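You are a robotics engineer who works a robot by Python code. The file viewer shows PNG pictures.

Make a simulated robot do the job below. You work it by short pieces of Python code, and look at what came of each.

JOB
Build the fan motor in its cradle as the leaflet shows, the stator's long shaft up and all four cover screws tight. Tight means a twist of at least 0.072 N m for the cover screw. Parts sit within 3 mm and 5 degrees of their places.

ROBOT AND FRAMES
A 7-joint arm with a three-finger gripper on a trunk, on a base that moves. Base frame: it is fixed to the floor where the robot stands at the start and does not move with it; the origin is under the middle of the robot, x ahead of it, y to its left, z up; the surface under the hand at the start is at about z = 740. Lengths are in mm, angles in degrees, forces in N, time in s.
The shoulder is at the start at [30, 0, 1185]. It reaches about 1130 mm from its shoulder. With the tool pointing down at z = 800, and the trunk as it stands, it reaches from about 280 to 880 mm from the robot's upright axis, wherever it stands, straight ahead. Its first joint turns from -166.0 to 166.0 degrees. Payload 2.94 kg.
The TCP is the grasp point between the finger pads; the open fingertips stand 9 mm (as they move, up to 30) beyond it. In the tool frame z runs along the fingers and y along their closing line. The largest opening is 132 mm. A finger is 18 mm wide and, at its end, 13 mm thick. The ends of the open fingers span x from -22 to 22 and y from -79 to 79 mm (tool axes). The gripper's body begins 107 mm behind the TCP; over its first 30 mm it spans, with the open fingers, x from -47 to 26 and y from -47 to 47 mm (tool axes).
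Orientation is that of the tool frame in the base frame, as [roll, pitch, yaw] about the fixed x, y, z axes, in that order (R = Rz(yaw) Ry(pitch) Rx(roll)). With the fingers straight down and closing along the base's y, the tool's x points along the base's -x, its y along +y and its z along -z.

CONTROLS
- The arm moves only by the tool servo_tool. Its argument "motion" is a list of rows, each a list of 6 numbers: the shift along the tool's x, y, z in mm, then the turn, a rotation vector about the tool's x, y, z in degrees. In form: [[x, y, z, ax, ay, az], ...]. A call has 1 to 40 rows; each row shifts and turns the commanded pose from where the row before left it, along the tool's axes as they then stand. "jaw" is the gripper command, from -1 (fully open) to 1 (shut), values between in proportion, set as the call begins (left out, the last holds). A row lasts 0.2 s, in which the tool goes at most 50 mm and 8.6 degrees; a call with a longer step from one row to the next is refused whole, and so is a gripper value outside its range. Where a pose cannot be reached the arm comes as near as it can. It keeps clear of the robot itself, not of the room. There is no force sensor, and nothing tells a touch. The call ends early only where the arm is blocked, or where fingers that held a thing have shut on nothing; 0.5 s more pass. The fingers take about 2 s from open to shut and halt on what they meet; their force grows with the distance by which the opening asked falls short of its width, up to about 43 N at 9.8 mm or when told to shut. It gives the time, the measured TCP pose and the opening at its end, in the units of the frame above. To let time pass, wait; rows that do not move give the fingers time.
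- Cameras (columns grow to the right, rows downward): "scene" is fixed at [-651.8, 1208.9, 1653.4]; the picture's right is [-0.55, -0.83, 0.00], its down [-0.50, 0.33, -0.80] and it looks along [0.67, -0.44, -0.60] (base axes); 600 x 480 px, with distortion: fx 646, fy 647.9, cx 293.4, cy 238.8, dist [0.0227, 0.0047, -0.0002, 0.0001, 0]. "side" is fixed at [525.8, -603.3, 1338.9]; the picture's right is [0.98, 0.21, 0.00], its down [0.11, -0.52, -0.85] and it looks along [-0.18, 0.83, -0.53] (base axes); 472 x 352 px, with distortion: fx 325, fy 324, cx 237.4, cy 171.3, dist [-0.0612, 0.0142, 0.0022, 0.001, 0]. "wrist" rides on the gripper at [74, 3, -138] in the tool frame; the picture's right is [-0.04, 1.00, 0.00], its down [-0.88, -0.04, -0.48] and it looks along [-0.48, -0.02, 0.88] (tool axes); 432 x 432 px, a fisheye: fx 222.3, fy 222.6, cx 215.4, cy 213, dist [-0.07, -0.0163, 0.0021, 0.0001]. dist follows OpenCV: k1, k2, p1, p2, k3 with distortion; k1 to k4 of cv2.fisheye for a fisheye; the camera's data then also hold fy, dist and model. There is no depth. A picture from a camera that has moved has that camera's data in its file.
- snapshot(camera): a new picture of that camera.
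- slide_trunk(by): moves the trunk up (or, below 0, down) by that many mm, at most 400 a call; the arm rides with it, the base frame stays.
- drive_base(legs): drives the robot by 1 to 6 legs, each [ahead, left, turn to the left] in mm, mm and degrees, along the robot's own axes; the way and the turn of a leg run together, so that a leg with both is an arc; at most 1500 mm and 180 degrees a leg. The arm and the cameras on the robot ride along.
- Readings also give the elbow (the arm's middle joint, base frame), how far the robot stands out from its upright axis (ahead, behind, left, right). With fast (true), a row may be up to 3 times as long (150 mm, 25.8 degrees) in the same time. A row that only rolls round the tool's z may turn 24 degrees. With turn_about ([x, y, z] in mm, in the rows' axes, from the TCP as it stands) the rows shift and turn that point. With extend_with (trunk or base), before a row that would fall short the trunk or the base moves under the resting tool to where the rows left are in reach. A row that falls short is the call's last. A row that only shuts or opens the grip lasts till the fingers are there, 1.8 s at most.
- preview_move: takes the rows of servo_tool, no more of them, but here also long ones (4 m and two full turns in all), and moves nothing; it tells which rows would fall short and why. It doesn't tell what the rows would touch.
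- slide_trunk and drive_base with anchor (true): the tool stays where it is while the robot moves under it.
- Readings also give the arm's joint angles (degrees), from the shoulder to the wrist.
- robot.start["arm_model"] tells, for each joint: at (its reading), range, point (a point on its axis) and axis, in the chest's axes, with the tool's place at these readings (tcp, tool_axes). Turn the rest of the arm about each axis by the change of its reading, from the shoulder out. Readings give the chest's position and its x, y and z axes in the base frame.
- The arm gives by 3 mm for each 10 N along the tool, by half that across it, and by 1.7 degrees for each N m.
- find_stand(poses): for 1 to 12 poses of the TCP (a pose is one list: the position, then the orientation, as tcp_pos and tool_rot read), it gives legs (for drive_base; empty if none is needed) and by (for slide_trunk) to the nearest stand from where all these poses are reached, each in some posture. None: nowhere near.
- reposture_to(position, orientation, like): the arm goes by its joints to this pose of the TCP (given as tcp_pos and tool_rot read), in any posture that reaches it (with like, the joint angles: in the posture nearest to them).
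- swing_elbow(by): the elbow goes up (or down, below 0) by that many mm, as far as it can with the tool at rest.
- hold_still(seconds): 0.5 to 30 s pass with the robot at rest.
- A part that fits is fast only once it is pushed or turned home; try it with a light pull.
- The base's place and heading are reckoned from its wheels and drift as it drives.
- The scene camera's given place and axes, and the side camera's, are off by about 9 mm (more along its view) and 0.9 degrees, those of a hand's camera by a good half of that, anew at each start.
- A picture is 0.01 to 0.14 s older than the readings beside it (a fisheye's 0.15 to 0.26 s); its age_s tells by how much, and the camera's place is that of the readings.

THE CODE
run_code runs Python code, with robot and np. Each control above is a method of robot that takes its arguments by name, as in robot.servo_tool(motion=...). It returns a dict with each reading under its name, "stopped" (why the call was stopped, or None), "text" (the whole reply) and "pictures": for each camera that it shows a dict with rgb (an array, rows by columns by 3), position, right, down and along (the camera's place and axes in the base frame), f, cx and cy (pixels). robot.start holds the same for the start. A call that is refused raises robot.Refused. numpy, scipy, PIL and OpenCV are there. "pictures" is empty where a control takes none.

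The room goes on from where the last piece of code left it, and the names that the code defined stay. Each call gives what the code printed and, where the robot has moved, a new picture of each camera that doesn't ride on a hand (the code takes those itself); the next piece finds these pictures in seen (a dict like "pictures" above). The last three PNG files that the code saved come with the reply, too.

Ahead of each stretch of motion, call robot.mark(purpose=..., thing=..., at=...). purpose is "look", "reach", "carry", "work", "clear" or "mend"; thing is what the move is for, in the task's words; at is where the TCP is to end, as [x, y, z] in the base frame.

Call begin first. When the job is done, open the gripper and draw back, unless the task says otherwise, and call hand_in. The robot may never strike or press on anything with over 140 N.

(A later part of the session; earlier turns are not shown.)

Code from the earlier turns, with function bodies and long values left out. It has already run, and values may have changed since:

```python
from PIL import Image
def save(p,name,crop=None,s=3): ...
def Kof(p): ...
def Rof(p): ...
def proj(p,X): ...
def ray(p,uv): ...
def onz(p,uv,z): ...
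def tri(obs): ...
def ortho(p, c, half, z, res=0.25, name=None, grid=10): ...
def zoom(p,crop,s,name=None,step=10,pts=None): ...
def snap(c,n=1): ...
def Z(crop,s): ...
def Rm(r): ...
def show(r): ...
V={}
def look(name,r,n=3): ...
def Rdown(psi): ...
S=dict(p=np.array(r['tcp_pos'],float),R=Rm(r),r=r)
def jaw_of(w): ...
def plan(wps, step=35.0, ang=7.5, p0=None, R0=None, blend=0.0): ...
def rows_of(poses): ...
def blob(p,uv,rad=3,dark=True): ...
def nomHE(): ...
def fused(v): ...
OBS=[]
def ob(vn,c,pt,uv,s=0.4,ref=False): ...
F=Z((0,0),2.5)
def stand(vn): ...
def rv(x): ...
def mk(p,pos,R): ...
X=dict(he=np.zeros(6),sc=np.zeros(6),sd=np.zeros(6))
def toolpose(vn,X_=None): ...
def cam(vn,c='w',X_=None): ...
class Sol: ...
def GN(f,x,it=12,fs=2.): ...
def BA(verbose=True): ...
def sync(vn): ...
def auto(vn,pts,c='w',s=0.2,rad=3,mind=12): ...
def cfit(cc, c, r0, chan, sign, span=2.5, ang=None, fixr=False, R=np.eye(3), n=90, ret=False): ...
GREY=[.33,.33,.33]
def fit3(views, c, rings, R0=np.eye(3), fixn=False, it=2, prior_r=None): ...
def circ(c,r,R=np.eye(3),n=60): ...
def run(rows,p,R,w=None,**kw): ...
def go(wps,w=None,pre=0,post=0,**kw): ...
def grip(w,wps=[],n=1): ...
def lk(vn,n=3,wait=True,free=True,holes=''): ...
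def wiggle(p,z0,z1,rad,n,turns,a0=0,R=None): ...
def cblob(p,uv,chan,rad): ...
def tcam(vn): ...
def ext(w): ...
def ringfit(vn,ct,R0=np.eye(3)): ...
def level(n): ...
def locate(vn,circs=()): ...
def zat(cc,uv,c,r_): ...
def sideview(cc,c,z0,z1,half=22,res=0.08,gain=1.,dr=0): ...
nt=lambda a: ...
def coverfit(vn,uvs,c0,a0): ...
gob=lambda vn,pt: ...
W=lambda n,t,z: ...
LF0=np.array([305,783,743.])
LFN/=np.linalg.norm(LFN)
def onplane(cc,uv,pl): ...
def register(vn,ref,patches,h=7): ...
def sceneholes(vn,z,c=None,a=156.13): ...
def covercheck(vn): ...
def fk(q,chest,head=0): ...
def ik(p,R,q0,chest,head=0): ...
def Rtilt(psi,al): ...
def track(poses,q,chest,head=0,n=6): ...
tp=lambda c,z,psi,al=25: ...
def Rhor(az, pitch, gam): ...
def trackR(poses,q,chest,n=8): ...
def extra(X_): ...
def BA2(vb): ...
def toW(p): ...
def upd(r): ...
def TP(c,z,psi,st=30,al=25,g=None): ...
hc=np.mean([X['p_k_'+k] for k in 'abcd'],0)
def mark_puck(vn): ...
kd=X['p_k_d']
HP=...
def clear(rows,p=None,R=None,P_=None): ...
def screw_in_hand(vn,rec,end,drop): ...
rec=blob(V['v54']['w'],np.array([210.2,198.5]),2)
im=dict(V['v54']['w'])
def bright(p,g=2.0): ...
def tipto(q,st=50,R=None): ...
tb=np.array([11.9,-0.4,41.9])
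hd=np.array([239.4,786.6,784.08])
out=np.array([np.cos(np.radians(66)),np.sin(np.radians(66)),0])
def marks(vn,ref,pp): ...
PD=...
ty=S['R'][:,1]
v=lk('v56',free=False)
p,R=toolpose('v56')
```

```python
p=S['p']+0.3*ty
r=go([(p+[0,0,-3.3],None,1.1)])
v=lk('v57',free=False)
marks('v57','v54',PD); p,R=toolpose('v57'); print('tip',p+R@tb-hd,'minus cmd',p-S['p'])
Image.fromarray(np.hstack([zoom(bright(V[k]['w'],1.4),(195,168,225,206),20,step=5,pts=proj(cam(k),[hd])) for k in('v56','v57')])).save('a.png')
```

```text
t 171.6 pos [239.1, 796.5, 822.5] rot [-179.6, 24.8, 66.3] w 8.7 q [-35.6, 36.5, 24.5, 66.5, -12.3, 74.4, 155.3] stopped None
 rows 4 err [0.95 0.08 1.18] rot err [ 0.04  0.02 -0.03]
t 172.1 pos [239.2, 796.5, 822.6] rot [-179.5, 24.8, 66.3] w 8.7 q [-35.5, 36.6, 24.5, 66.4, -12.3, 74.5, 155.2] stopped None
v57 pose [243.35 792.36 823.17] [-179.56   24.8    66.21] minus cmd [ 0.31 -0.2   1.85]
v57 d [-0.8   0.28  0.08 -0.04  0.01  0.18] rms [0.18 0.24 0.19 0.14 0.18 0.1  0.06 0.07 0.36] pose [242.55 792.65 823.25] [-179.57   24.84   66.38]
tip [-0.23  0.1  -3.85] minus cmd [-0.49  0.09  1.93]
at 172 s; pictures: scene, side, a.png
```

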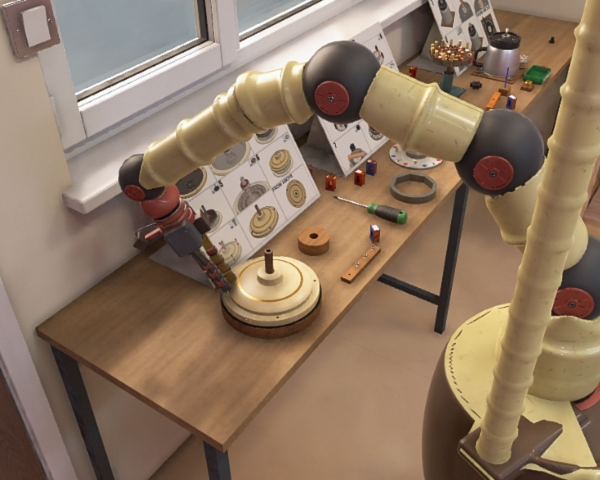

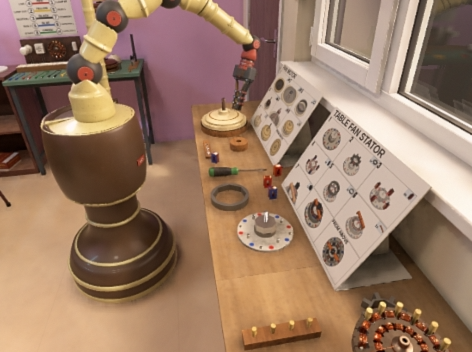

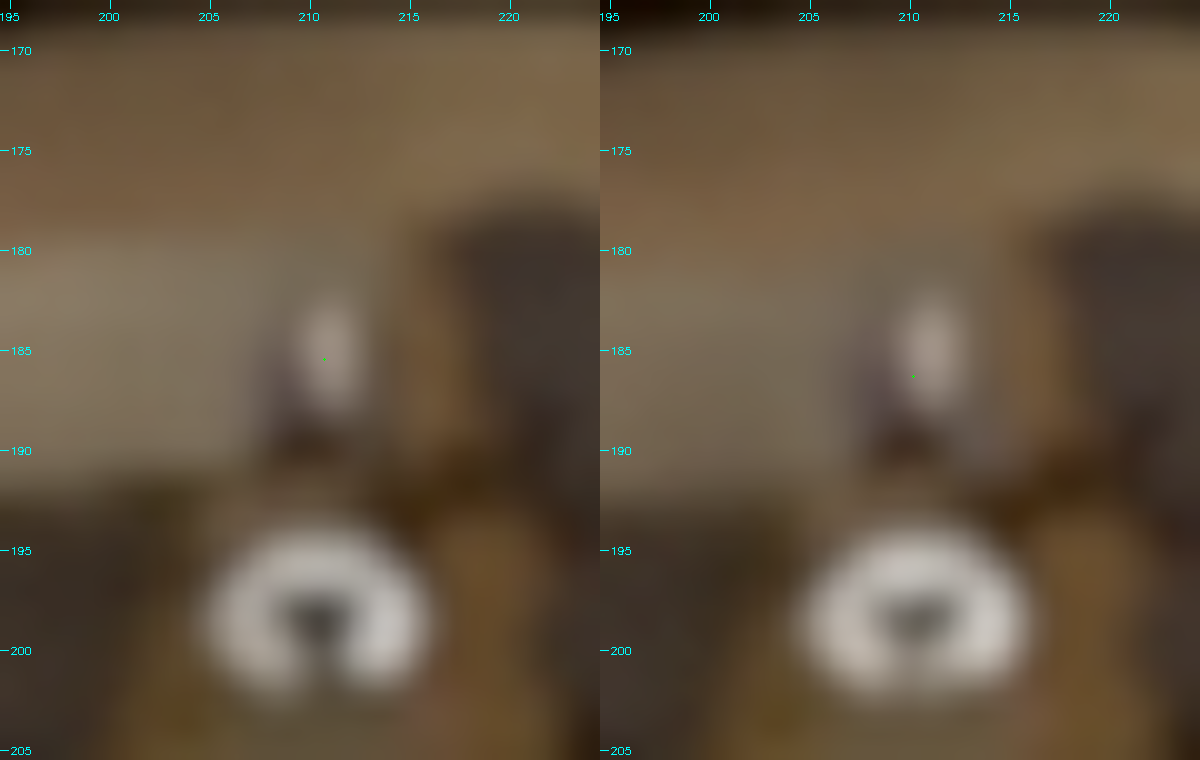

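```python
def freeloc(vn,circs=(),sp=5.):
    oo=[o for o in OBS if o[0]==vn and o[1]=='w' and 'p_'+o[2] in X and o[2][0]!='T']
    pts=np.array([X['p_'+o[2]] for o in oo]).reshape(-1,3); uv=np.array([o[3] for o in oo]).reshape(-1,2); sg=np.array([o[4] for o in oo]).reshape(-1,1)
    Es=[(np.array(q[0]),q[1],cfit(cam(vn),q[0],q[1],q[2],q[3],fixr=True,ret=True,ang=q[4] if len(q)>4 else None)[2]) for q in circs]
    def f(d):
        X_=dict(X); X_['d_'+vn]=d; cc=cam(vn,'w',X_)
        o=[((proj(cc,pts)-uv)/sg).ravel(),d/[sp,sp,sp,.1,.1,.1]]
        for c_,r_,e in Es: o.append((np.linalg.norm(onz(cc,e,c_[2])-c_,axis=1)-r_)/0.6)
        return np.concatenate(o)
    s=GN(f,np.zeros(6),fs=1.); print(vn,[o[2] for o in oo],'d',s.x,'+-',np.sqrt(np.diag(np.linalg.inv(s.jac.T@s.jac))),s.fun[:2*len(oo)])
freeloc('v50'); freeloc('v51'); freeloc('v54')
print(onz(cam('v57'),(209.8,183.4),784.08)-hd)
ims=[zoom(bright(V[k]['w'],1.5),(199,174,221,206),16,step=5) for k in('v51','v52','v53','v54','v57')]
Image.fromarray(np.hstack(ims)).save('a.png')
Image.fromarray(np.hstack([zoom(bright(V[k]['sc'],1.5),(214,278,236,300),20,step=5) for k in('v49','v54','v56','v57')])).save('b.png')
```

```text
v50 ['k_b', 'puck', 's1', 's3', 's4', 'e1', 'e2'] d [-0.07  0.35 -0.32 -0.01 -0.    0.02] +- [0.18 0.14 0.21 0.09 0.09 0.07] [-0.11  0.14 -0.23  0.02  0.36 -0.83  0.28 -0.16  0.21  1.27  0.1   0.15 -0.19 -0.29]
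v51 ['k_b', 'puck'] d [ 0.2   0.99 -0.26 -0.05 -0.05 -0.24] +- [0.21 0.14 0.23 0.1  0.1  0.1 ] [-0.18 -0.58 -0.03  1.07]
v54 ['k_a', 'k_d', 'puck', 'lf2'] d [-0.24 -0.17 -0.01  0.    0.   -0.01] +- [0.38 0.73 0.75 0.09 0.1  0.08] [ 1.13  0.04 -0.08 -0.07 -0.45 -0.03 -0.38  0.25]
[1.36 3.38 0.  ]
at 172 s; pictures: a.png, b.png
```

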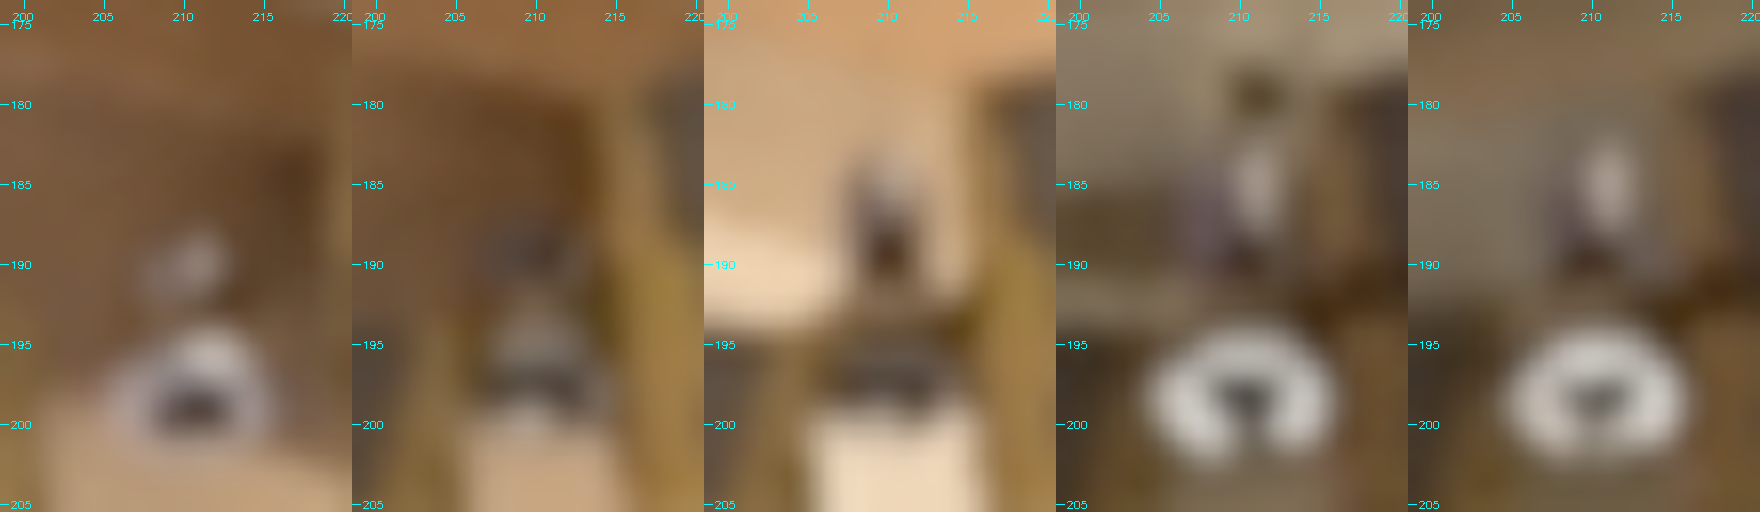

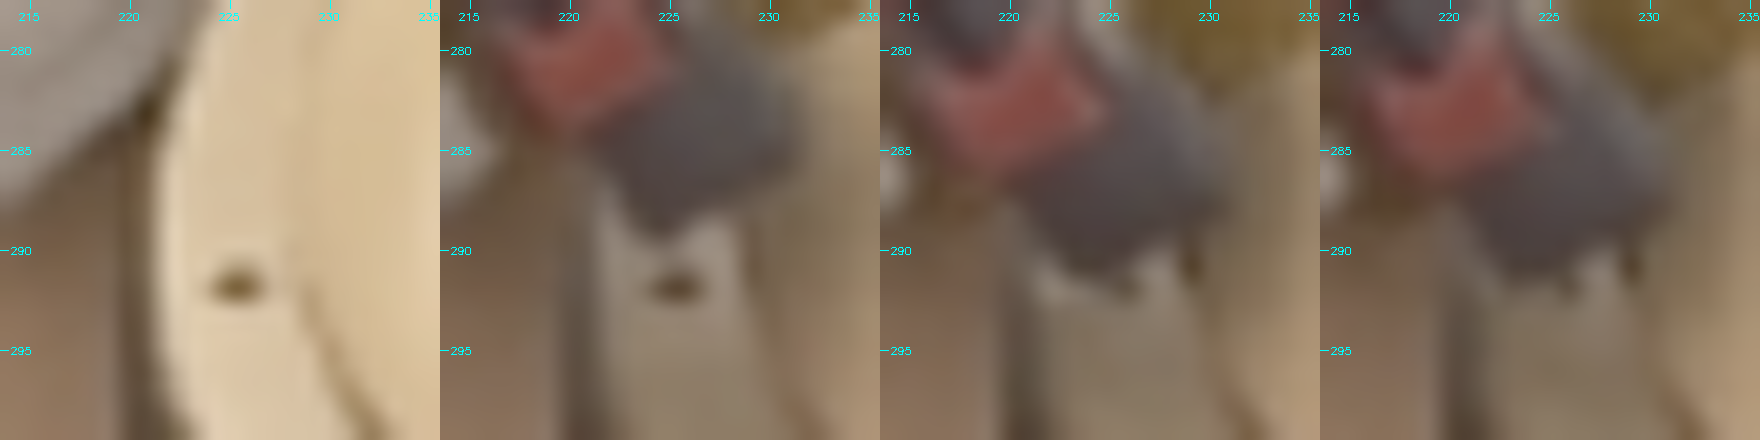

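```python
p=S['p'].copy(); p[2]=823.3
r=go([(p+[0,0,1.0],None),(p-1.6*out+[0,0,0.8],None),(p-2.4*out+[0,0,0.1],None),(p-3.1*out+[0,0,-0.4],None),(p-3.7*out+[0,0,-0.8],None),(p-3.0*out+[0,0,-1.4],None),(p-2.8*out+[0,0,-2.0],None)])
v=lk('v58',free=False)
marks('v58','v54',PD); p,R=toolpose('v58'); print('tip',p+R@tb-hd,'minus cmd',p-S['p'])
Image.fromarray(np.hstack([zoom(bright(V[k]['w'],1.4),(195,168,225,206),20,step=5,pts=proj(cam(k),[hd])) for k in('v57','v58')])).save('a.png')
Image.fromarray(np.hstack([zoom(bright(V[k]['sc'],1.5),(214,278,236,300),20,step=5) for k in('v57','v58')])).save('b.png')
```

```text
t 173.7 pos [237.3, 793.9, 822.3] rot [-179.6, 24.8, 66.3] w 8.7 q [-35.4, 36.1, 24.8, 67.0, -12.4, 74.0, 155.3] stopped None
 rows 7 err [0.29 0.04 1.  ] rot err [ 0.04  0.02 -0.03]
t 174.2 pos [237.7, 794.2, 822.2] rot [-179.6, 24.8, 66.3] w 8.7 q [-35.4, 36.2, 24.8, 66.9, -12.4, 74.1, 155.3] stopped None
v58 pose [242.06 789.63 822.02] [-179.62   24.78   66.22] minus cmd [ 0.16 -0.37  0.72]
v58 d [-0.99  0.31 -0.48 -0.04  0.01  0.14] rms [0.21 0.24 0.15 0.12 0.25 0.09 0.07 0.06 0.26] pose [241.07 789.94 821.53] [-179.62   24.82   66.36]
tip [-1.67 -2.61 -5.57] minus cmd [-0.83 -0.06  0.23]
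at 174 s; pictures: scene, side, a.png, b.png
```

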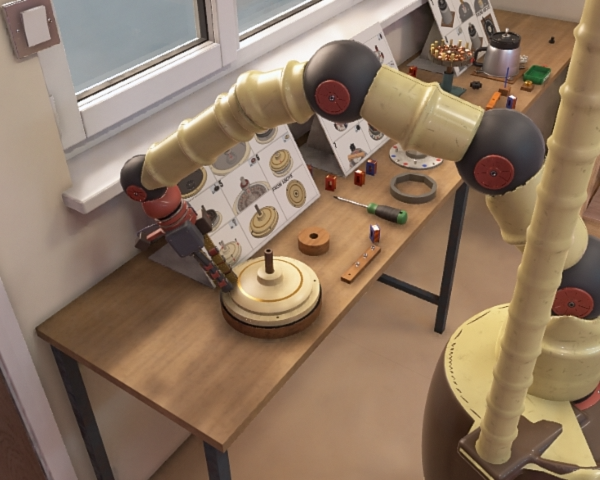

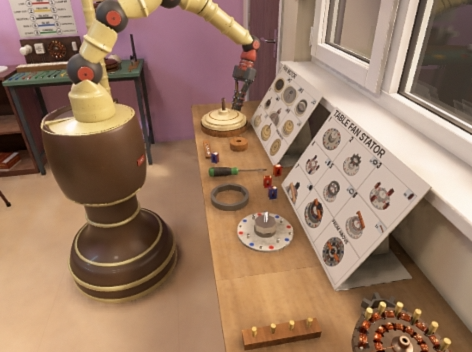

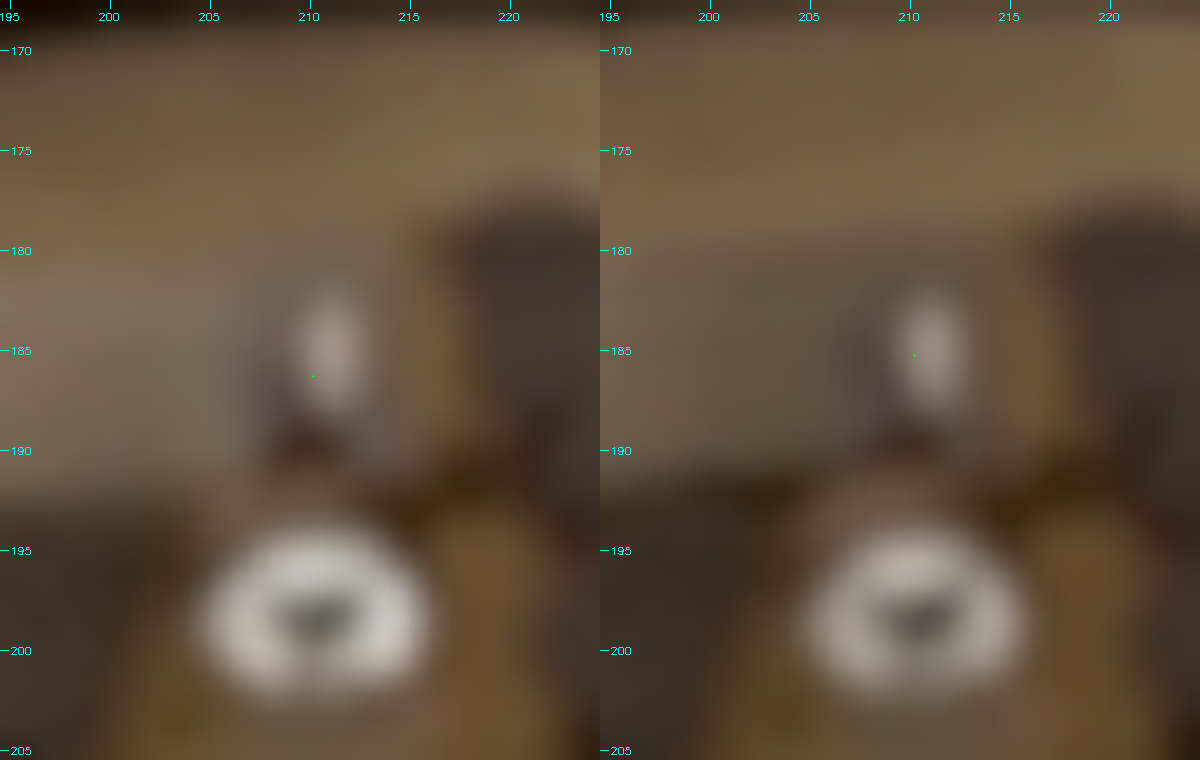

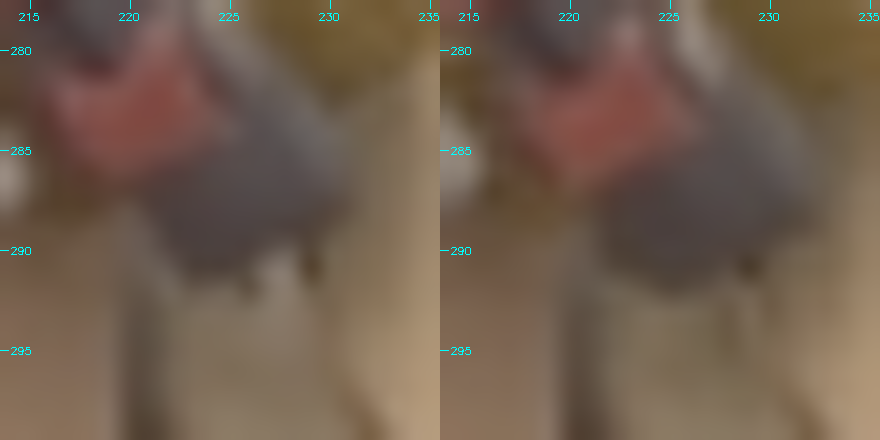

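```python
save(V['v58']['w'],'a.png',s=2.5)
zoom(V['v58']['w'],(180,160,240,220),14,'b.png',pts=proj(cam('v58'),[hd]))
c=cam('v58','sd'); u=proj(c,[hd])[0]; print(u)
c2=cam('v58','sc'); u2=proj(c2,[hd])[0]; print(u2)
a=zoom(V['v58']['sc'],(int(u2[0])-30,int(u2[1])-40,int(u2[0])+30,int(u2[1])+20),14,'c.png',pts=[u2])
```

```text
[235.75 111.16]
[225.29 291.69]
at 174 s; pictures: a.png, b.png, c.png
```

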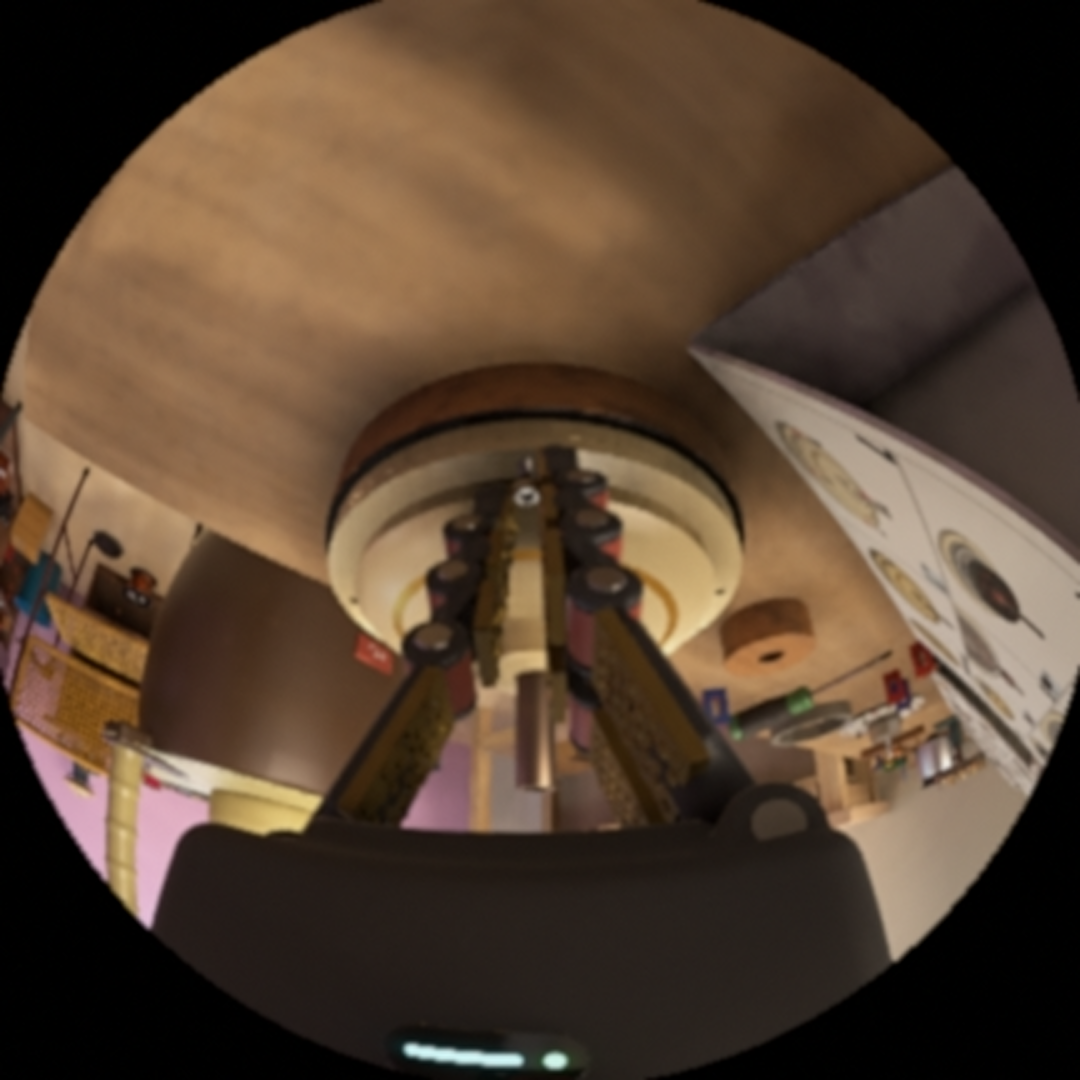

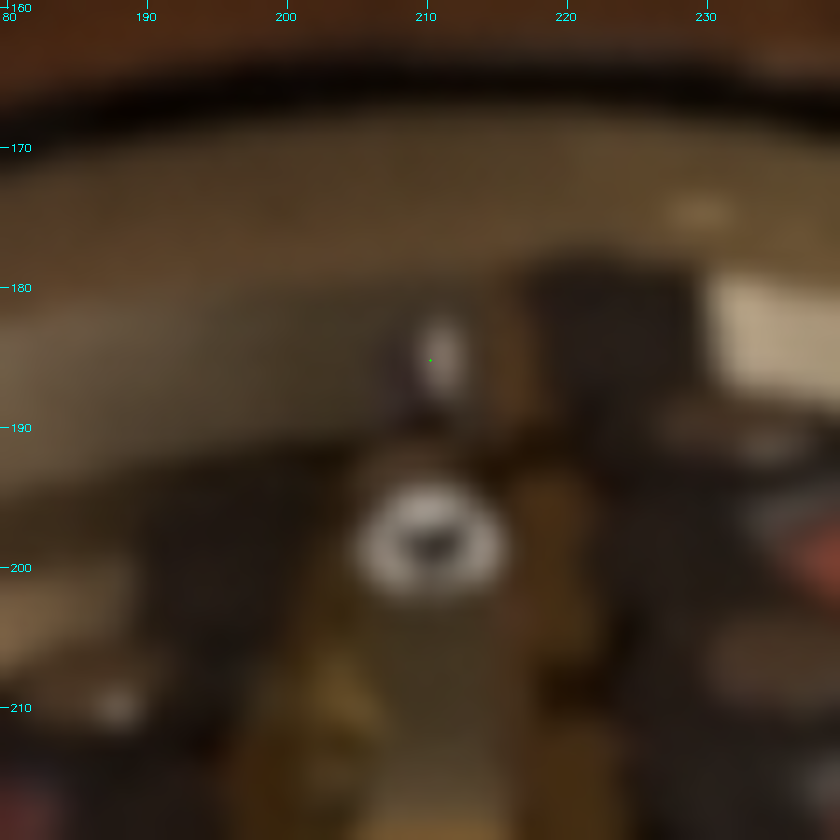

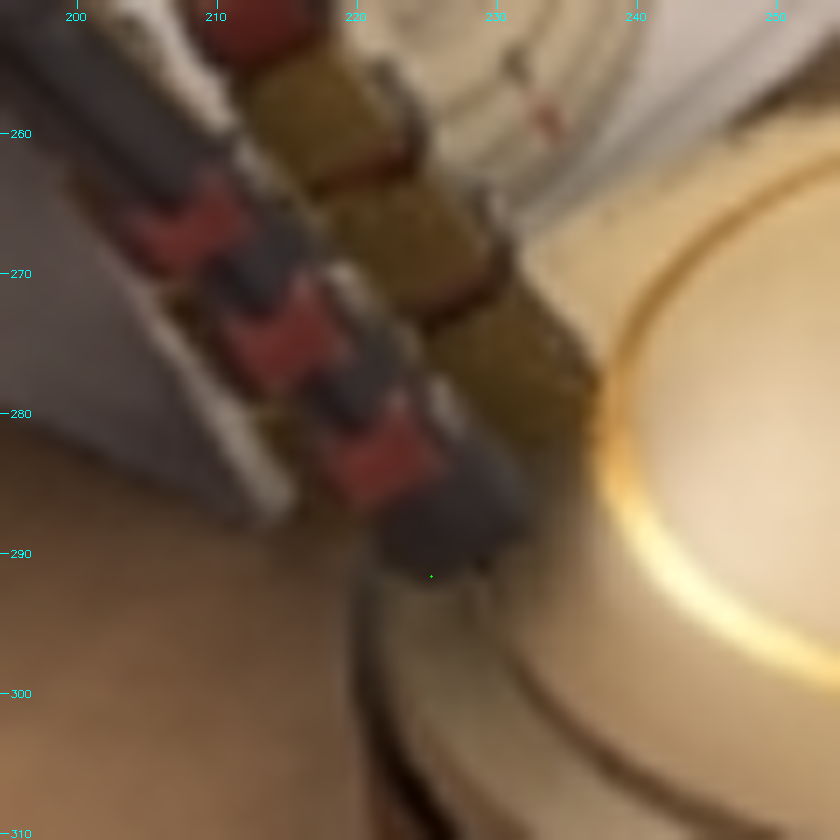

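```python
q=S['p']+1.3*out+[0,0,-2.6]
robot.mark(purpose='carry',thing='cover screw',at=[float(x) for x in q])
go([(q,None,1.5)])
lk('v59',free=False)
marks('v59','v54',PD)
print(toolpose('v59')[0],toolpose('v58')[0])
a=zoom(V['v58']['w'],(190,170,230,210),14,pts=proj(cam('v58'),[hd]))
b=zoom(V['v59']['w'],(190,170,230,210),14,pts=proj(cam('v59'),[hd]))
Image.fromarray(np.hstack([a,b])).save('a.png')
```

```text
t 174.9 pos [238.1, 794.7, 821.2] rot [-179.6, 24.8, 66.3] w 8.7 q [-35.5, 36.5, 24.7, 66.6, -12.4, 74.1, 155.3] stopped None
 rows 2 err [ 0.56 -0.35  2.5 ] rot err [ 0.04  0.02 -0.03]
t 175.4 pos [238.1, 794.8, 821.1] rot [-179.6, 24.9, 66.3] w 8.7 q [-35.5, 36.5, 24.7, 66.6, -12.4, 74.2, 155.3] stopped None
v59 pose [242.18 791.74 820.98] [-179.64   24.86   66.24] minus cmd [-0.25  0.55  2.28]
v59 d [-0.01 -0.61 -0.27  0.02  0.04  0.08] rms [0.16 0.27 0.36 0.1  0.27 0.17 0.07 0.09 0.35] pose [242.17 791.13 820.71] [-179.59   24.85   66.34]
[242.17 791.13 820.71] [241.07 789.94 821.53]
at 175 s; pictures: scene, side, a.png
```

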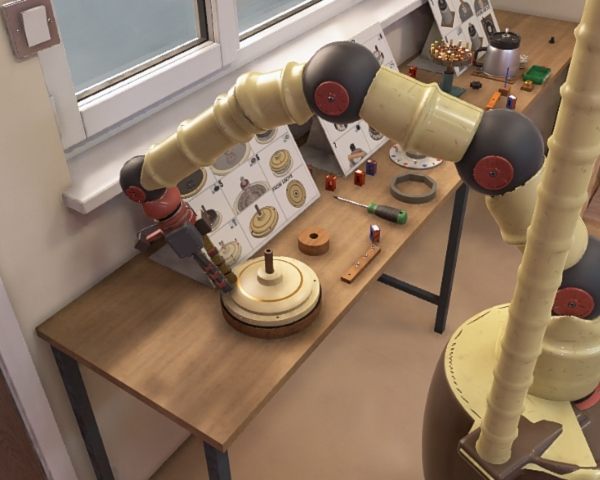

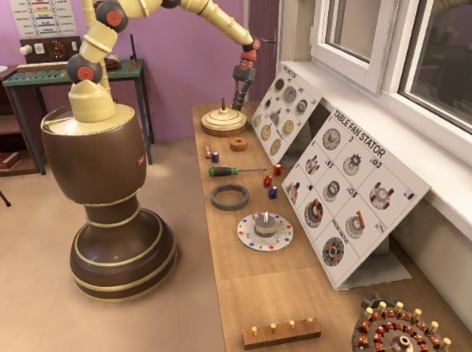

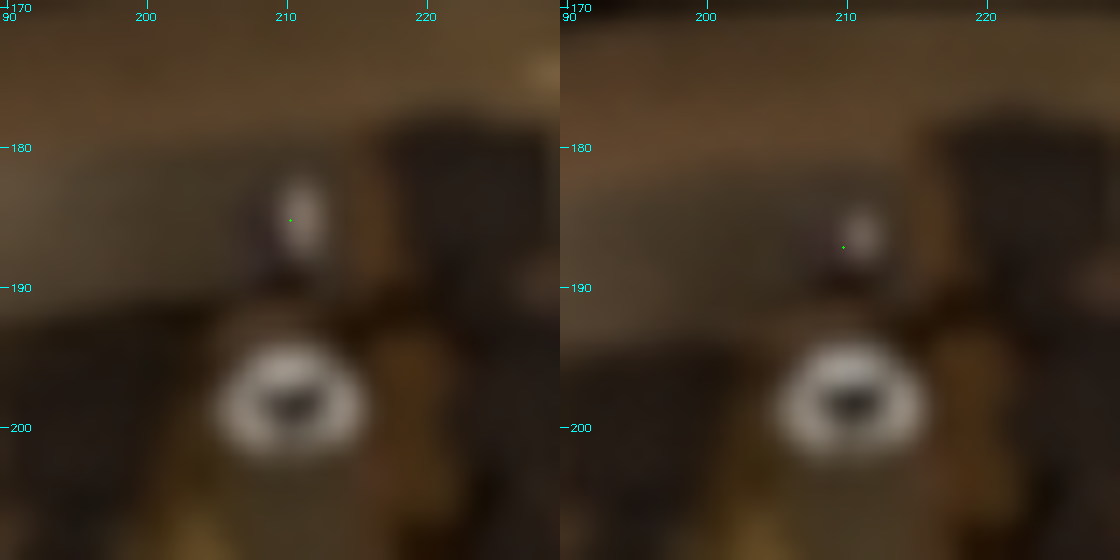

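```python
q=S['p']+[0,0,2.0]
robot.mark(purpose='clear',thing='cover screw',at=[float(x) for x in q])
go([(q,None)])
grip(16)
lk('v60',free=False)
a=zoom(V['v59']['w'],(190,170,230,210),14,pts=proj(cam('v59'),[hd]))
b=zoom(V['v60']['w'],(190,170,230,210),14,pts=proj(cam('v60'),[hd,hd+[0,0,9.4]]))
Image.fromarray(np.hstack([a,b])).save('a.png')
```

```text
t 175.8 pos [238.3, 794.9, 821.1] rot [-179.6, 25.2, 66.2] w 8.7 q [-35.5, 36.8, 24.6, 66.4, -12.4, 74.5, 155.3] stopped None
 rows 1 err [ 0.76 -0.15  0.4 ] rot err [-0.33  0.18 -0.13]
t 176.8 pos [238.7, 795.4, 821.9] rot [-179.6, 25.2, 66.2] w 15.7 q [-35.5, 36.6, 24.6, 66.5, -12.5, 74.5, 155.3] stopped None
 rows 1 err [1.16 0.35 1.2 ] rot err [-0.33  0.18 -0.13]
t 177.3 pos [238.6, 795.4, 821.9] rot [-179.6, 25.2, 66.2] w 15.7 q [-35.5, 36.6, 24.6, 66.5, -12.5, 74.5, 155.3] stopped None
v60 pose [242.96 791.3  821.25] [-179.63   25.13   66.16] minus cmd [0.54 0.11 0.55]
at 177 s; pictures: scene, side, a.png
```

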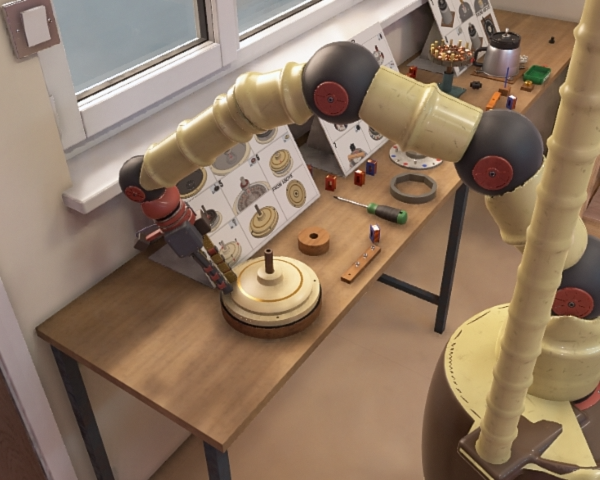

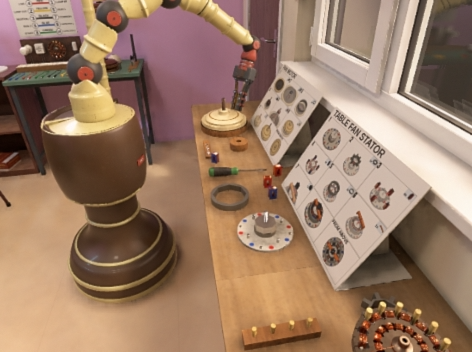

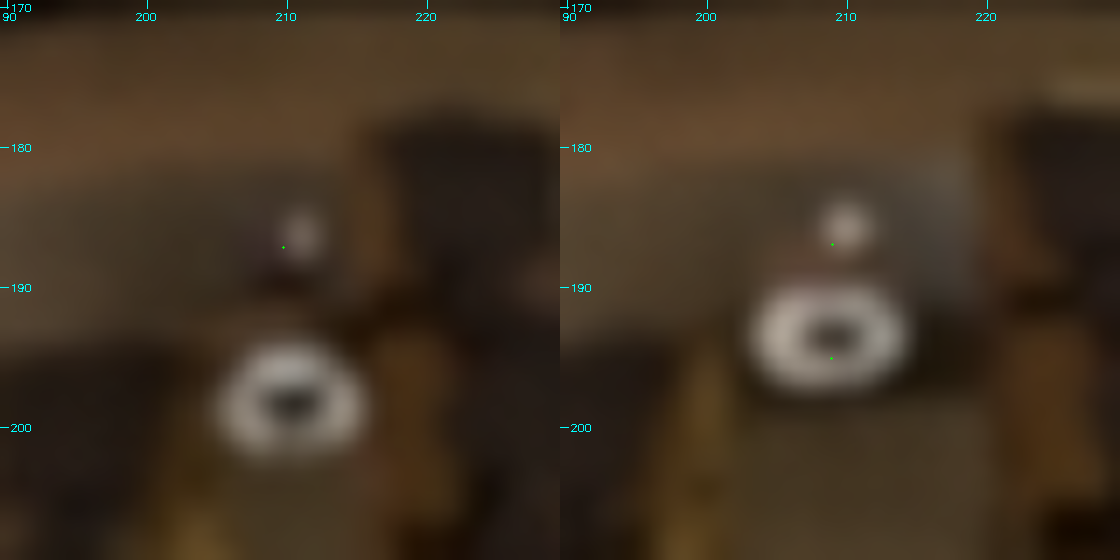

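```python
s2=X['p_s2']
p0=S['p'].copy()
wps=[(p0+[0,0,14],None,14),TP((262,720),858,60),TP((245,620),850,54),TP(s2,795,49),TP(s2,768,49,18)]
rows,p,R=plan(wps,blend=2); clear(rows); print(len(rows))
print(robot.preview_move(motion=rows)['text'][:400])
print([ (k,np.round(toolpose(k)[0],1)) for k in ['v49','v50','v51','v52','v53','v54','v55','v56','v57'] if k in V])
```

```text
shaft clearance 13.0 leaflet 25.0
16
every row is in reach
[('v49', array([208.4, 570.3, 926.3])), ('v50', array([172.3, 530.3, 796.9])), ('v51', array([172.2, 532.2, 783.9])), ('v52', array([171.6, 528.8, 784.3])), ('v53', array([170.8, 530.3, 812.3])), ('v54', array([241.2, 791.3, 830.3])), ('v55', array([243.8, 793.1, 828.1])), ('v56', array([242.1, 792.9, 824.3])), ('v57', array([242.5, 792.6, 823.3]))]
at 177 s; pictures: scene, side
```

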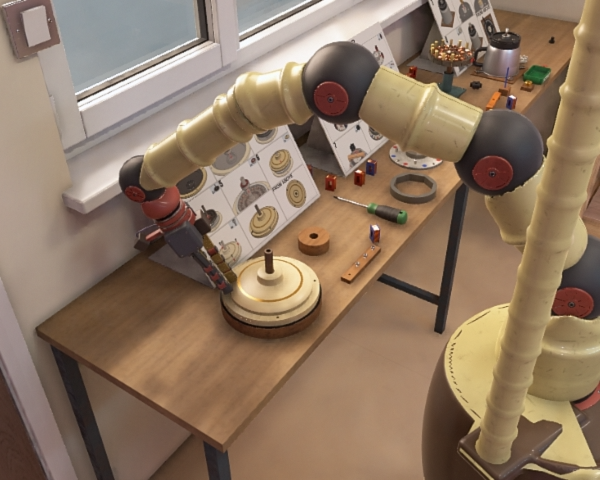

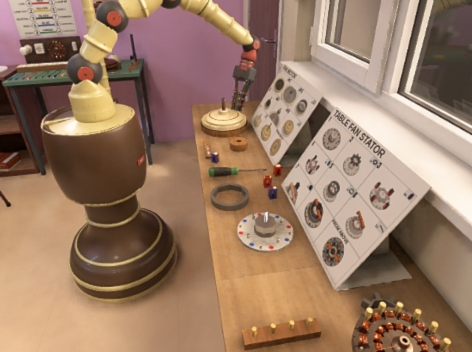

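```python
wps=[(p0+[0,0,14],None,14),TP((236,755),868,62),TP((228,700),892,58),TP((212,630),878,54),TP(s2,795,49),TP(s2,768,49,18)]
rows,p,R=plan(wps,blend=1); clear(rows); print(len(rows))
def clr(rows,P_=None):
    p=S['p'].copy(); R=S['R'].copy(); m=[];l=[]
    for w_ in rows:
        p=p+R@w_[:3]; R=R@rv(w_[3:]); Q=p+(HP if P_ is None else P_)@R.T
        m.append(np.hypot(np.hypot(*(Q[:,:2]-hc[:2]).T),np.maximum(Q[:,2]-876,0)).min()-9)
        l.append((((Q-LF0)@LFN)*np.sign((hc-LF0)@LFN)).min())
    return min(m),min(l)
m,l=clr(rows)
if m>15 and l>20:
    robot.mark(purpose='reach',thing='cover screw',at=[float(x) for x in TP(s2,755.3,49)[0]])
    run(rows,p,R)
    lk('v61',free=False)
    save(V['v61']['w'],'a.png',s=2.5)
    zoom(V['v61']['w'],(180,160,240,220),14,'b.png',pts=proj(cam('v61'),[s2]))
    print(s2)
```

```text
shaft clearance 0.0 leaflet 26.0
18
at 177 s; pictures: none, as the robot has not moved
```

```python
wps=[(p0+[0,0,14],None,14),TP((245,762),875,62),TP((240,700),908,58),TP((220,635),888,54),TP(s2,795,49),TP(s2,768,49,18)]
rows,p,R=plan(wps,blend=1); m,l=clr(rows); print(m,l,len(rows))
if m>15 and l>20:
    robot.mark(purpose='reach',thing='cover screw',at=[float(x) for x in TP(s2,755.3,49)[0]])
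    run(rows,p,R)
    lk('v61',free=False)
    save(V['v61']['w'],'a.png',s=2.5)
    zoom(V['v61']['w'],(180,160,240,220),14,'b.png',pts=proj(cam('v61'),[s2]))
    print(s2)
```

```text
17.503588356577566 25.295873011401714 18
t 181.5 pos [180.6, 501.7, 797.5] rot [179.8, 25.1, 48.8] w 15.7 q [-10.5, 17.2, 36.2, 90.4, -18.1, 57.5, 154.6] stopped None
 rows 18 err [ 0.78 -0.76  0.98] rot err [-0.19 -0.07 -0.12]
t 182.0 pos [180.6, 501.8, 797.4] rot [179.8, 25.1, 48.8] w 15.7 q [-10.5, 17.2, 36.2, 90.4, -18.1, 57.5, 154.6] stopped None
v61 pose [184.43 497.76 797.41] [179.82  25.07  48.8 ] minus cmd [-0.01 -0.89  0.89]
[180.79 494.45 757.16]
at 182 s; pictures: scene, side, a.png, b.png
```

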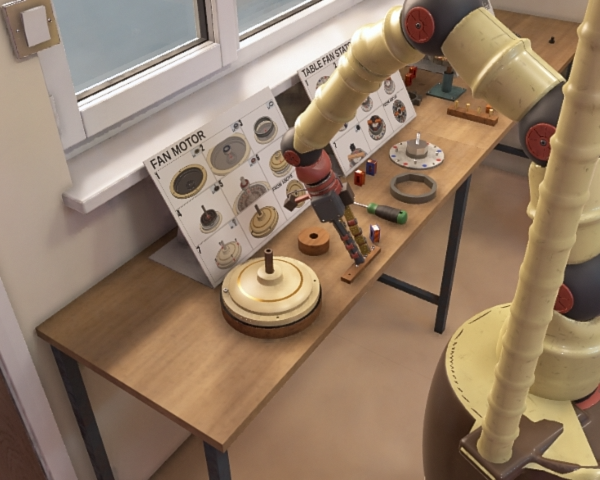

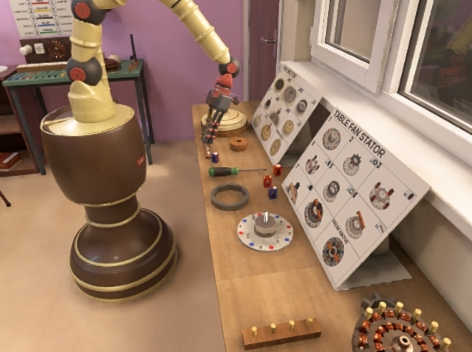

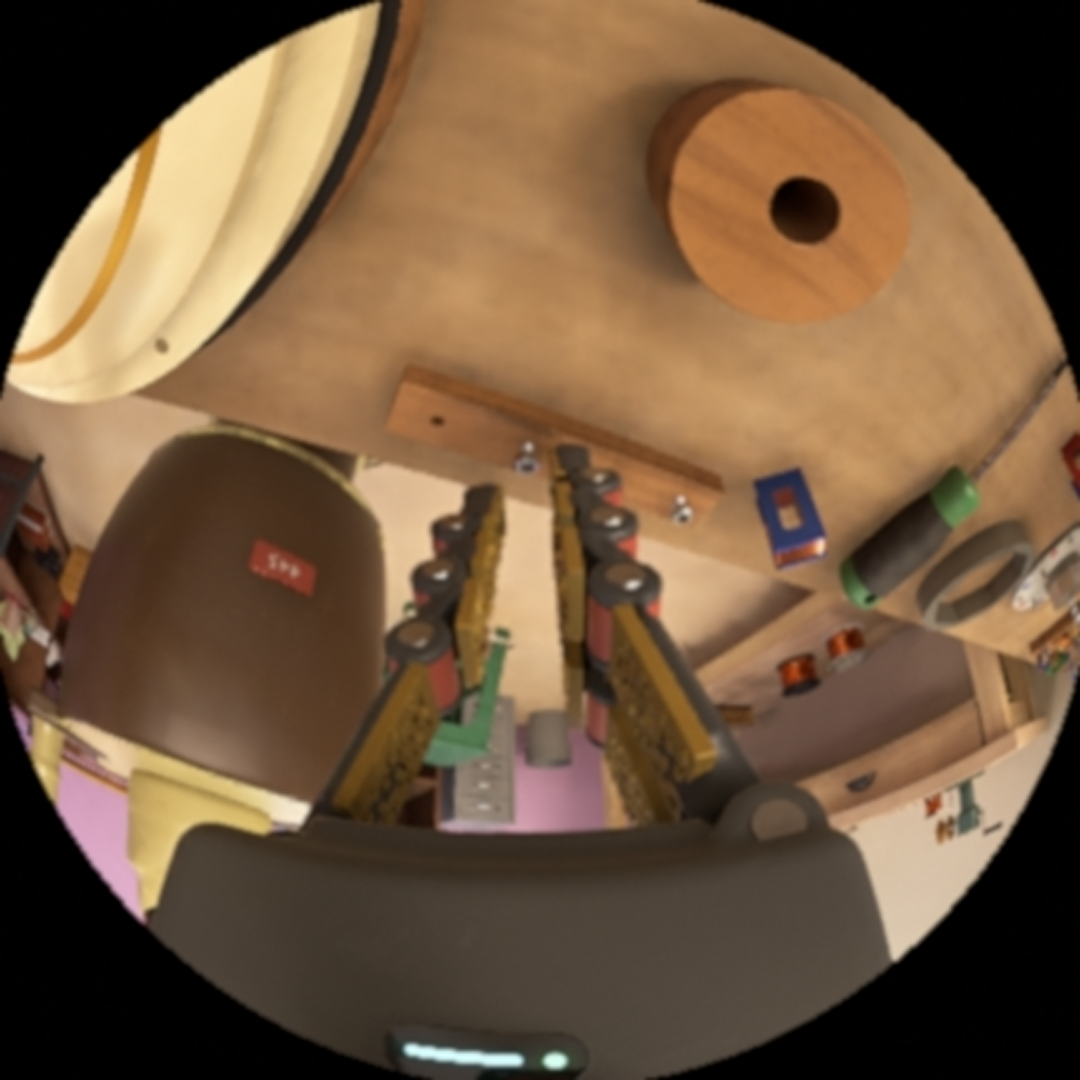

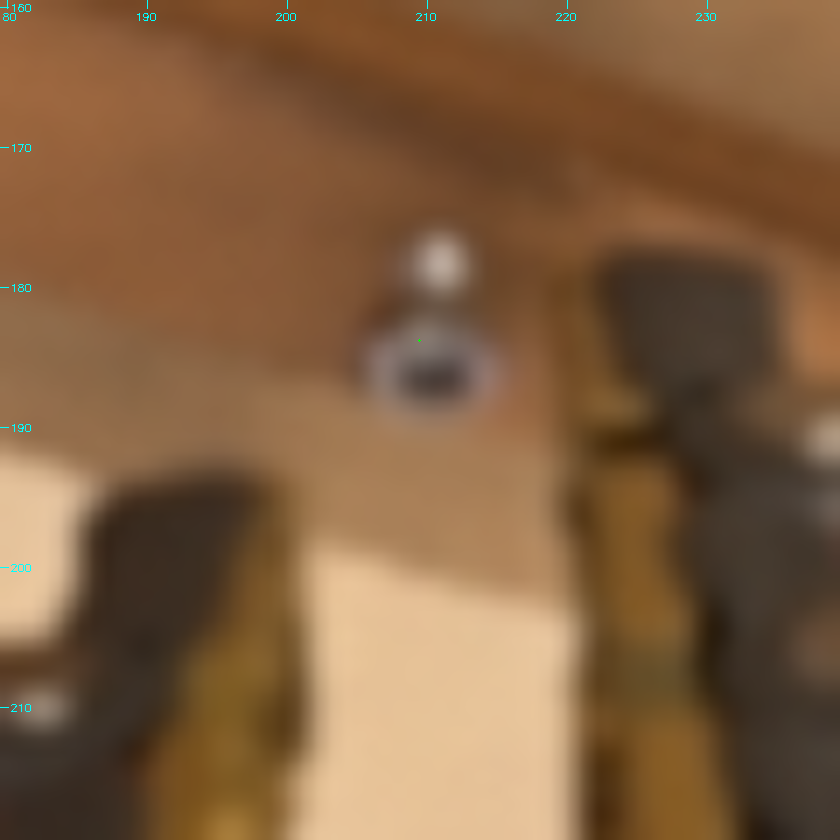

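```python
cc=cam('v61'); u=blob(cc,np.array([210.3,186.3]),2); print(u)
h2=onz(cc,u,759.4); print(h2, s2)
p,R=toolpose('v61'); off=p-S['p']; print(off)
tgt=TP(h2,755.3,49,8); print(tgt[0]-p, tgt[0]-S['p'])
q=tgt[0]-0.7*off
go([(q,tgt[1],7)])
lk('v62',free=False)
ims=[zoom(V[k]['w'],(190,175,230,215),10) for k in ['v52','v62']]
Image.fromarray(np.hstack(ims)).save('a.png')
```

```text
[210.77 186.67]
[180.69 492.71 759.4 ] [180.79 494.45 757.16]
[-0.01 -0.89  0.89]
[ -0.08  -0.84 -13.59] [ -0.1   -1.73 -12.7 ]
t 182.7 pos [178.5, 501.4, 785.2] rot [179.9, 25.2, 48.8] w 15.7 q [-10.5, 18.2, 36.8, 90.0, -18.4, 56.4, 155.0] stopped None
 rows 2 err [-1.23  0.05  2.01] rot err [-0.21  0.06 -0.16]
t 183.2 pos [178.6, 501.4, 785.4] rot [179.8, 25.1, 48.8] w 15.7 q [-10.5, 18.2, 36.8, 90.0, -18.4, 56.3, 155.0] stopped None
v62 pose [183.16 497.13 784.91] [179.81  25.11  48.75] minus cmd [-1.2  -0.41  1.72]
at 183 s; pictures: scene, side, a.png
```

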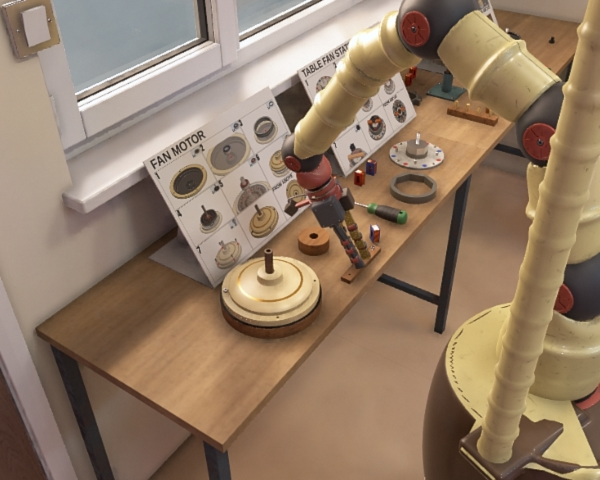

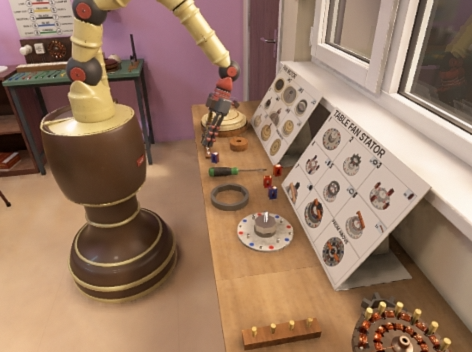

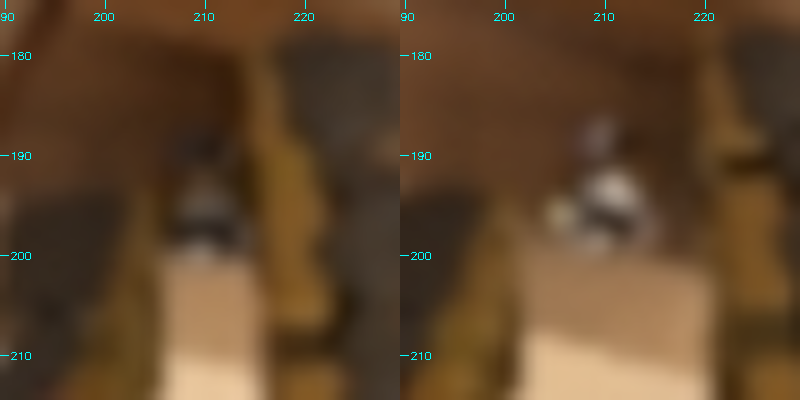

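```python
grip(0)
lk('v63',free=False,wait=False)
robot.mark(purpose='carry',thing='cover screw',at=[float(x) for x in TP(X['p_k_c'],792.5,156)[0]])
go([(S['p']+[0,0,12],None,6),(S['p']+[0,0,30],None,18)])
lk('v64',free=False)
ims=[zoom(bright(V[k]['w'],1.0) if False else V[k]['w'],(195,172,225,212),10) for k in ['v52','v53','v63','v64']]
Image.fromarray(np.hstack(ims)).save('a.png')
```

```text
t 184.4 pos [178.4, 501.5, 784.9] rot [179.8, 25.2, 48.8] w 8.4 q [-10.5, 18.1, 36.8, 90.1, -18.4, 56.3, 155.1] stopped None
 rows 1 err [-1.33  0.15  1.71] rot err [-0.27 -0.01 -0.12]
v63 pose [182.77 497.04 784.68] [179.81  25.19  48.74] minus cmd [-1.58 -0.51  1.49]
t 185.4 pos [178.0, 502.1, 815.1] rot [179.8, 25.1, 48.8] w 8.4 q [-10.5, 15.7, 35.5, 90.9, -17.8, 59.0, 154.0] stopped None
 rows 3 err [-1.73  0.75  1.91] rot err [-0.19 -0.07 -0.12]
t 185.9 pos [179.0, 502.2, 814.4] rot [179.8, 25.2, 48.8] w 8.4 q [-10.5, 15.8, 35.5, 90.8, -17.8, 59.1, 154.0] stopped None
v64 pose [182.81 498.4  814.62] [179.86  25.19  48.72] minus cmd [-1.55  0.86  1.43]
at 186 s; pictures: scene, side, a.png
```

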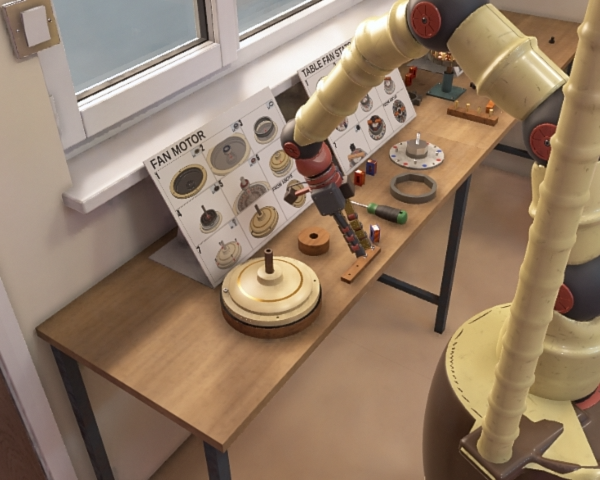

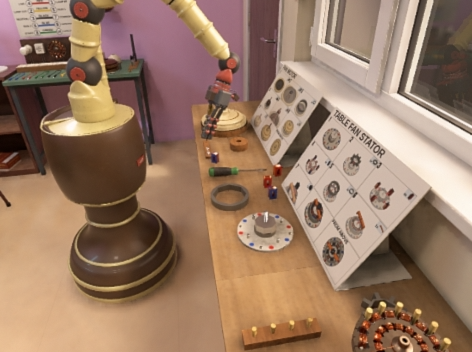

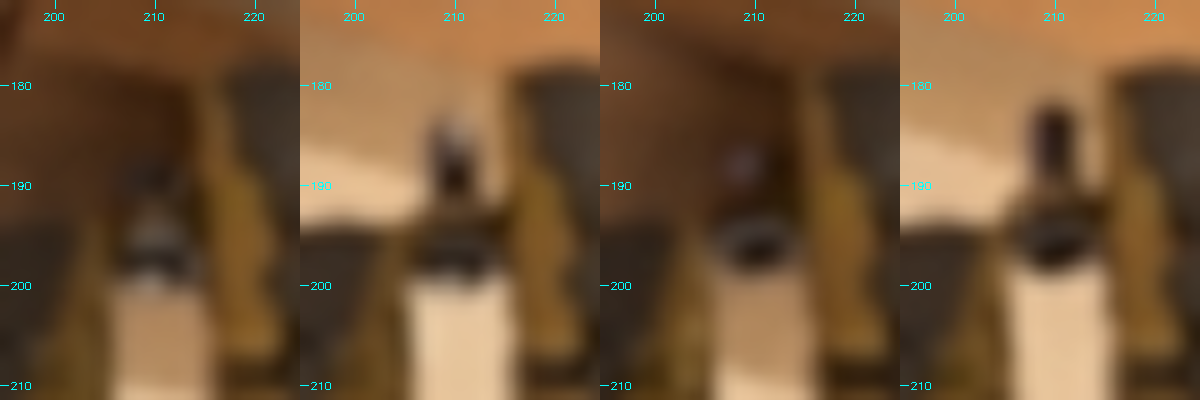

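```python
def tip_tool(vn,px,drop):
    p,R=toolpose(vn); return R.T@(onz(cam(vn),np.array(px,float),p[2]-drop)-p)
print('s1',tip_tool('v57',(209.8,184.0),39.25), 'hole in v58',toolpose('v58')[1].T@(hd-toolpose('v58')[0]))
tb=tip_tool('v64',(209.8,183.6),39.7); print(tb)
kc=X['p_k_c'].copy(); kc[2]=784.06
Rc=Rtilt(156,25)
wps=[TP((160,545),822,68),TP((112,640),828,112),tipto(kc+[0,0,24],30,Rc),tipto(kc+[0,0,8],10,Rc)]
rows,p,R=plan(wps,blend=1,ang=8); m,l=clr(rows); print(m,l,len(rows))
print(robot.preview_move(motion=rows)['text'][:300])
if m>15 and l>20:
    run(rows,p,R)
    lk('v65',free=False)
    save(V['v65']['w'],'a.png',s=2.5)
    zoom(V['v65']['w'],(185,162,235,212),16,'b.png',pts=proj(cam('v65'),[kc]))
```

```text
s1 [12.88 -0.33 37.29] hole in v58 [12.34  0.04 35.56]
[13.1  -0.33 37.71]
33.07390862007437 145.06227348015142 17
every row is in reach
t 189.9 pos [109.5, 745.8, 831.2] rot [-179.9, 25.3, 156.0] w 8.4 q [-46.1, -1.3, 41.5, 108.0, -48.6, 32.5, 112.3] stopped None
 rows 17 err [-0.83 -0.75 -0.57] rot err [-0.2  -0.24 -0.04]
t 190.4 pos [110.0, 745.8, 831.0] rot [-179.8, 25.2, 156.3] w 8.4 q [-46.1, -1.3, 41.4, 108.0, -48.6, 32.4, 112.0] stopped None
v65 pose [115.15 742.72 831.69] [-179.77   25.17  156.28] minus cmd [-0.02 -0.08 -0.08]
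at 190 s; pictures: scene, side, a.png, b.png
```

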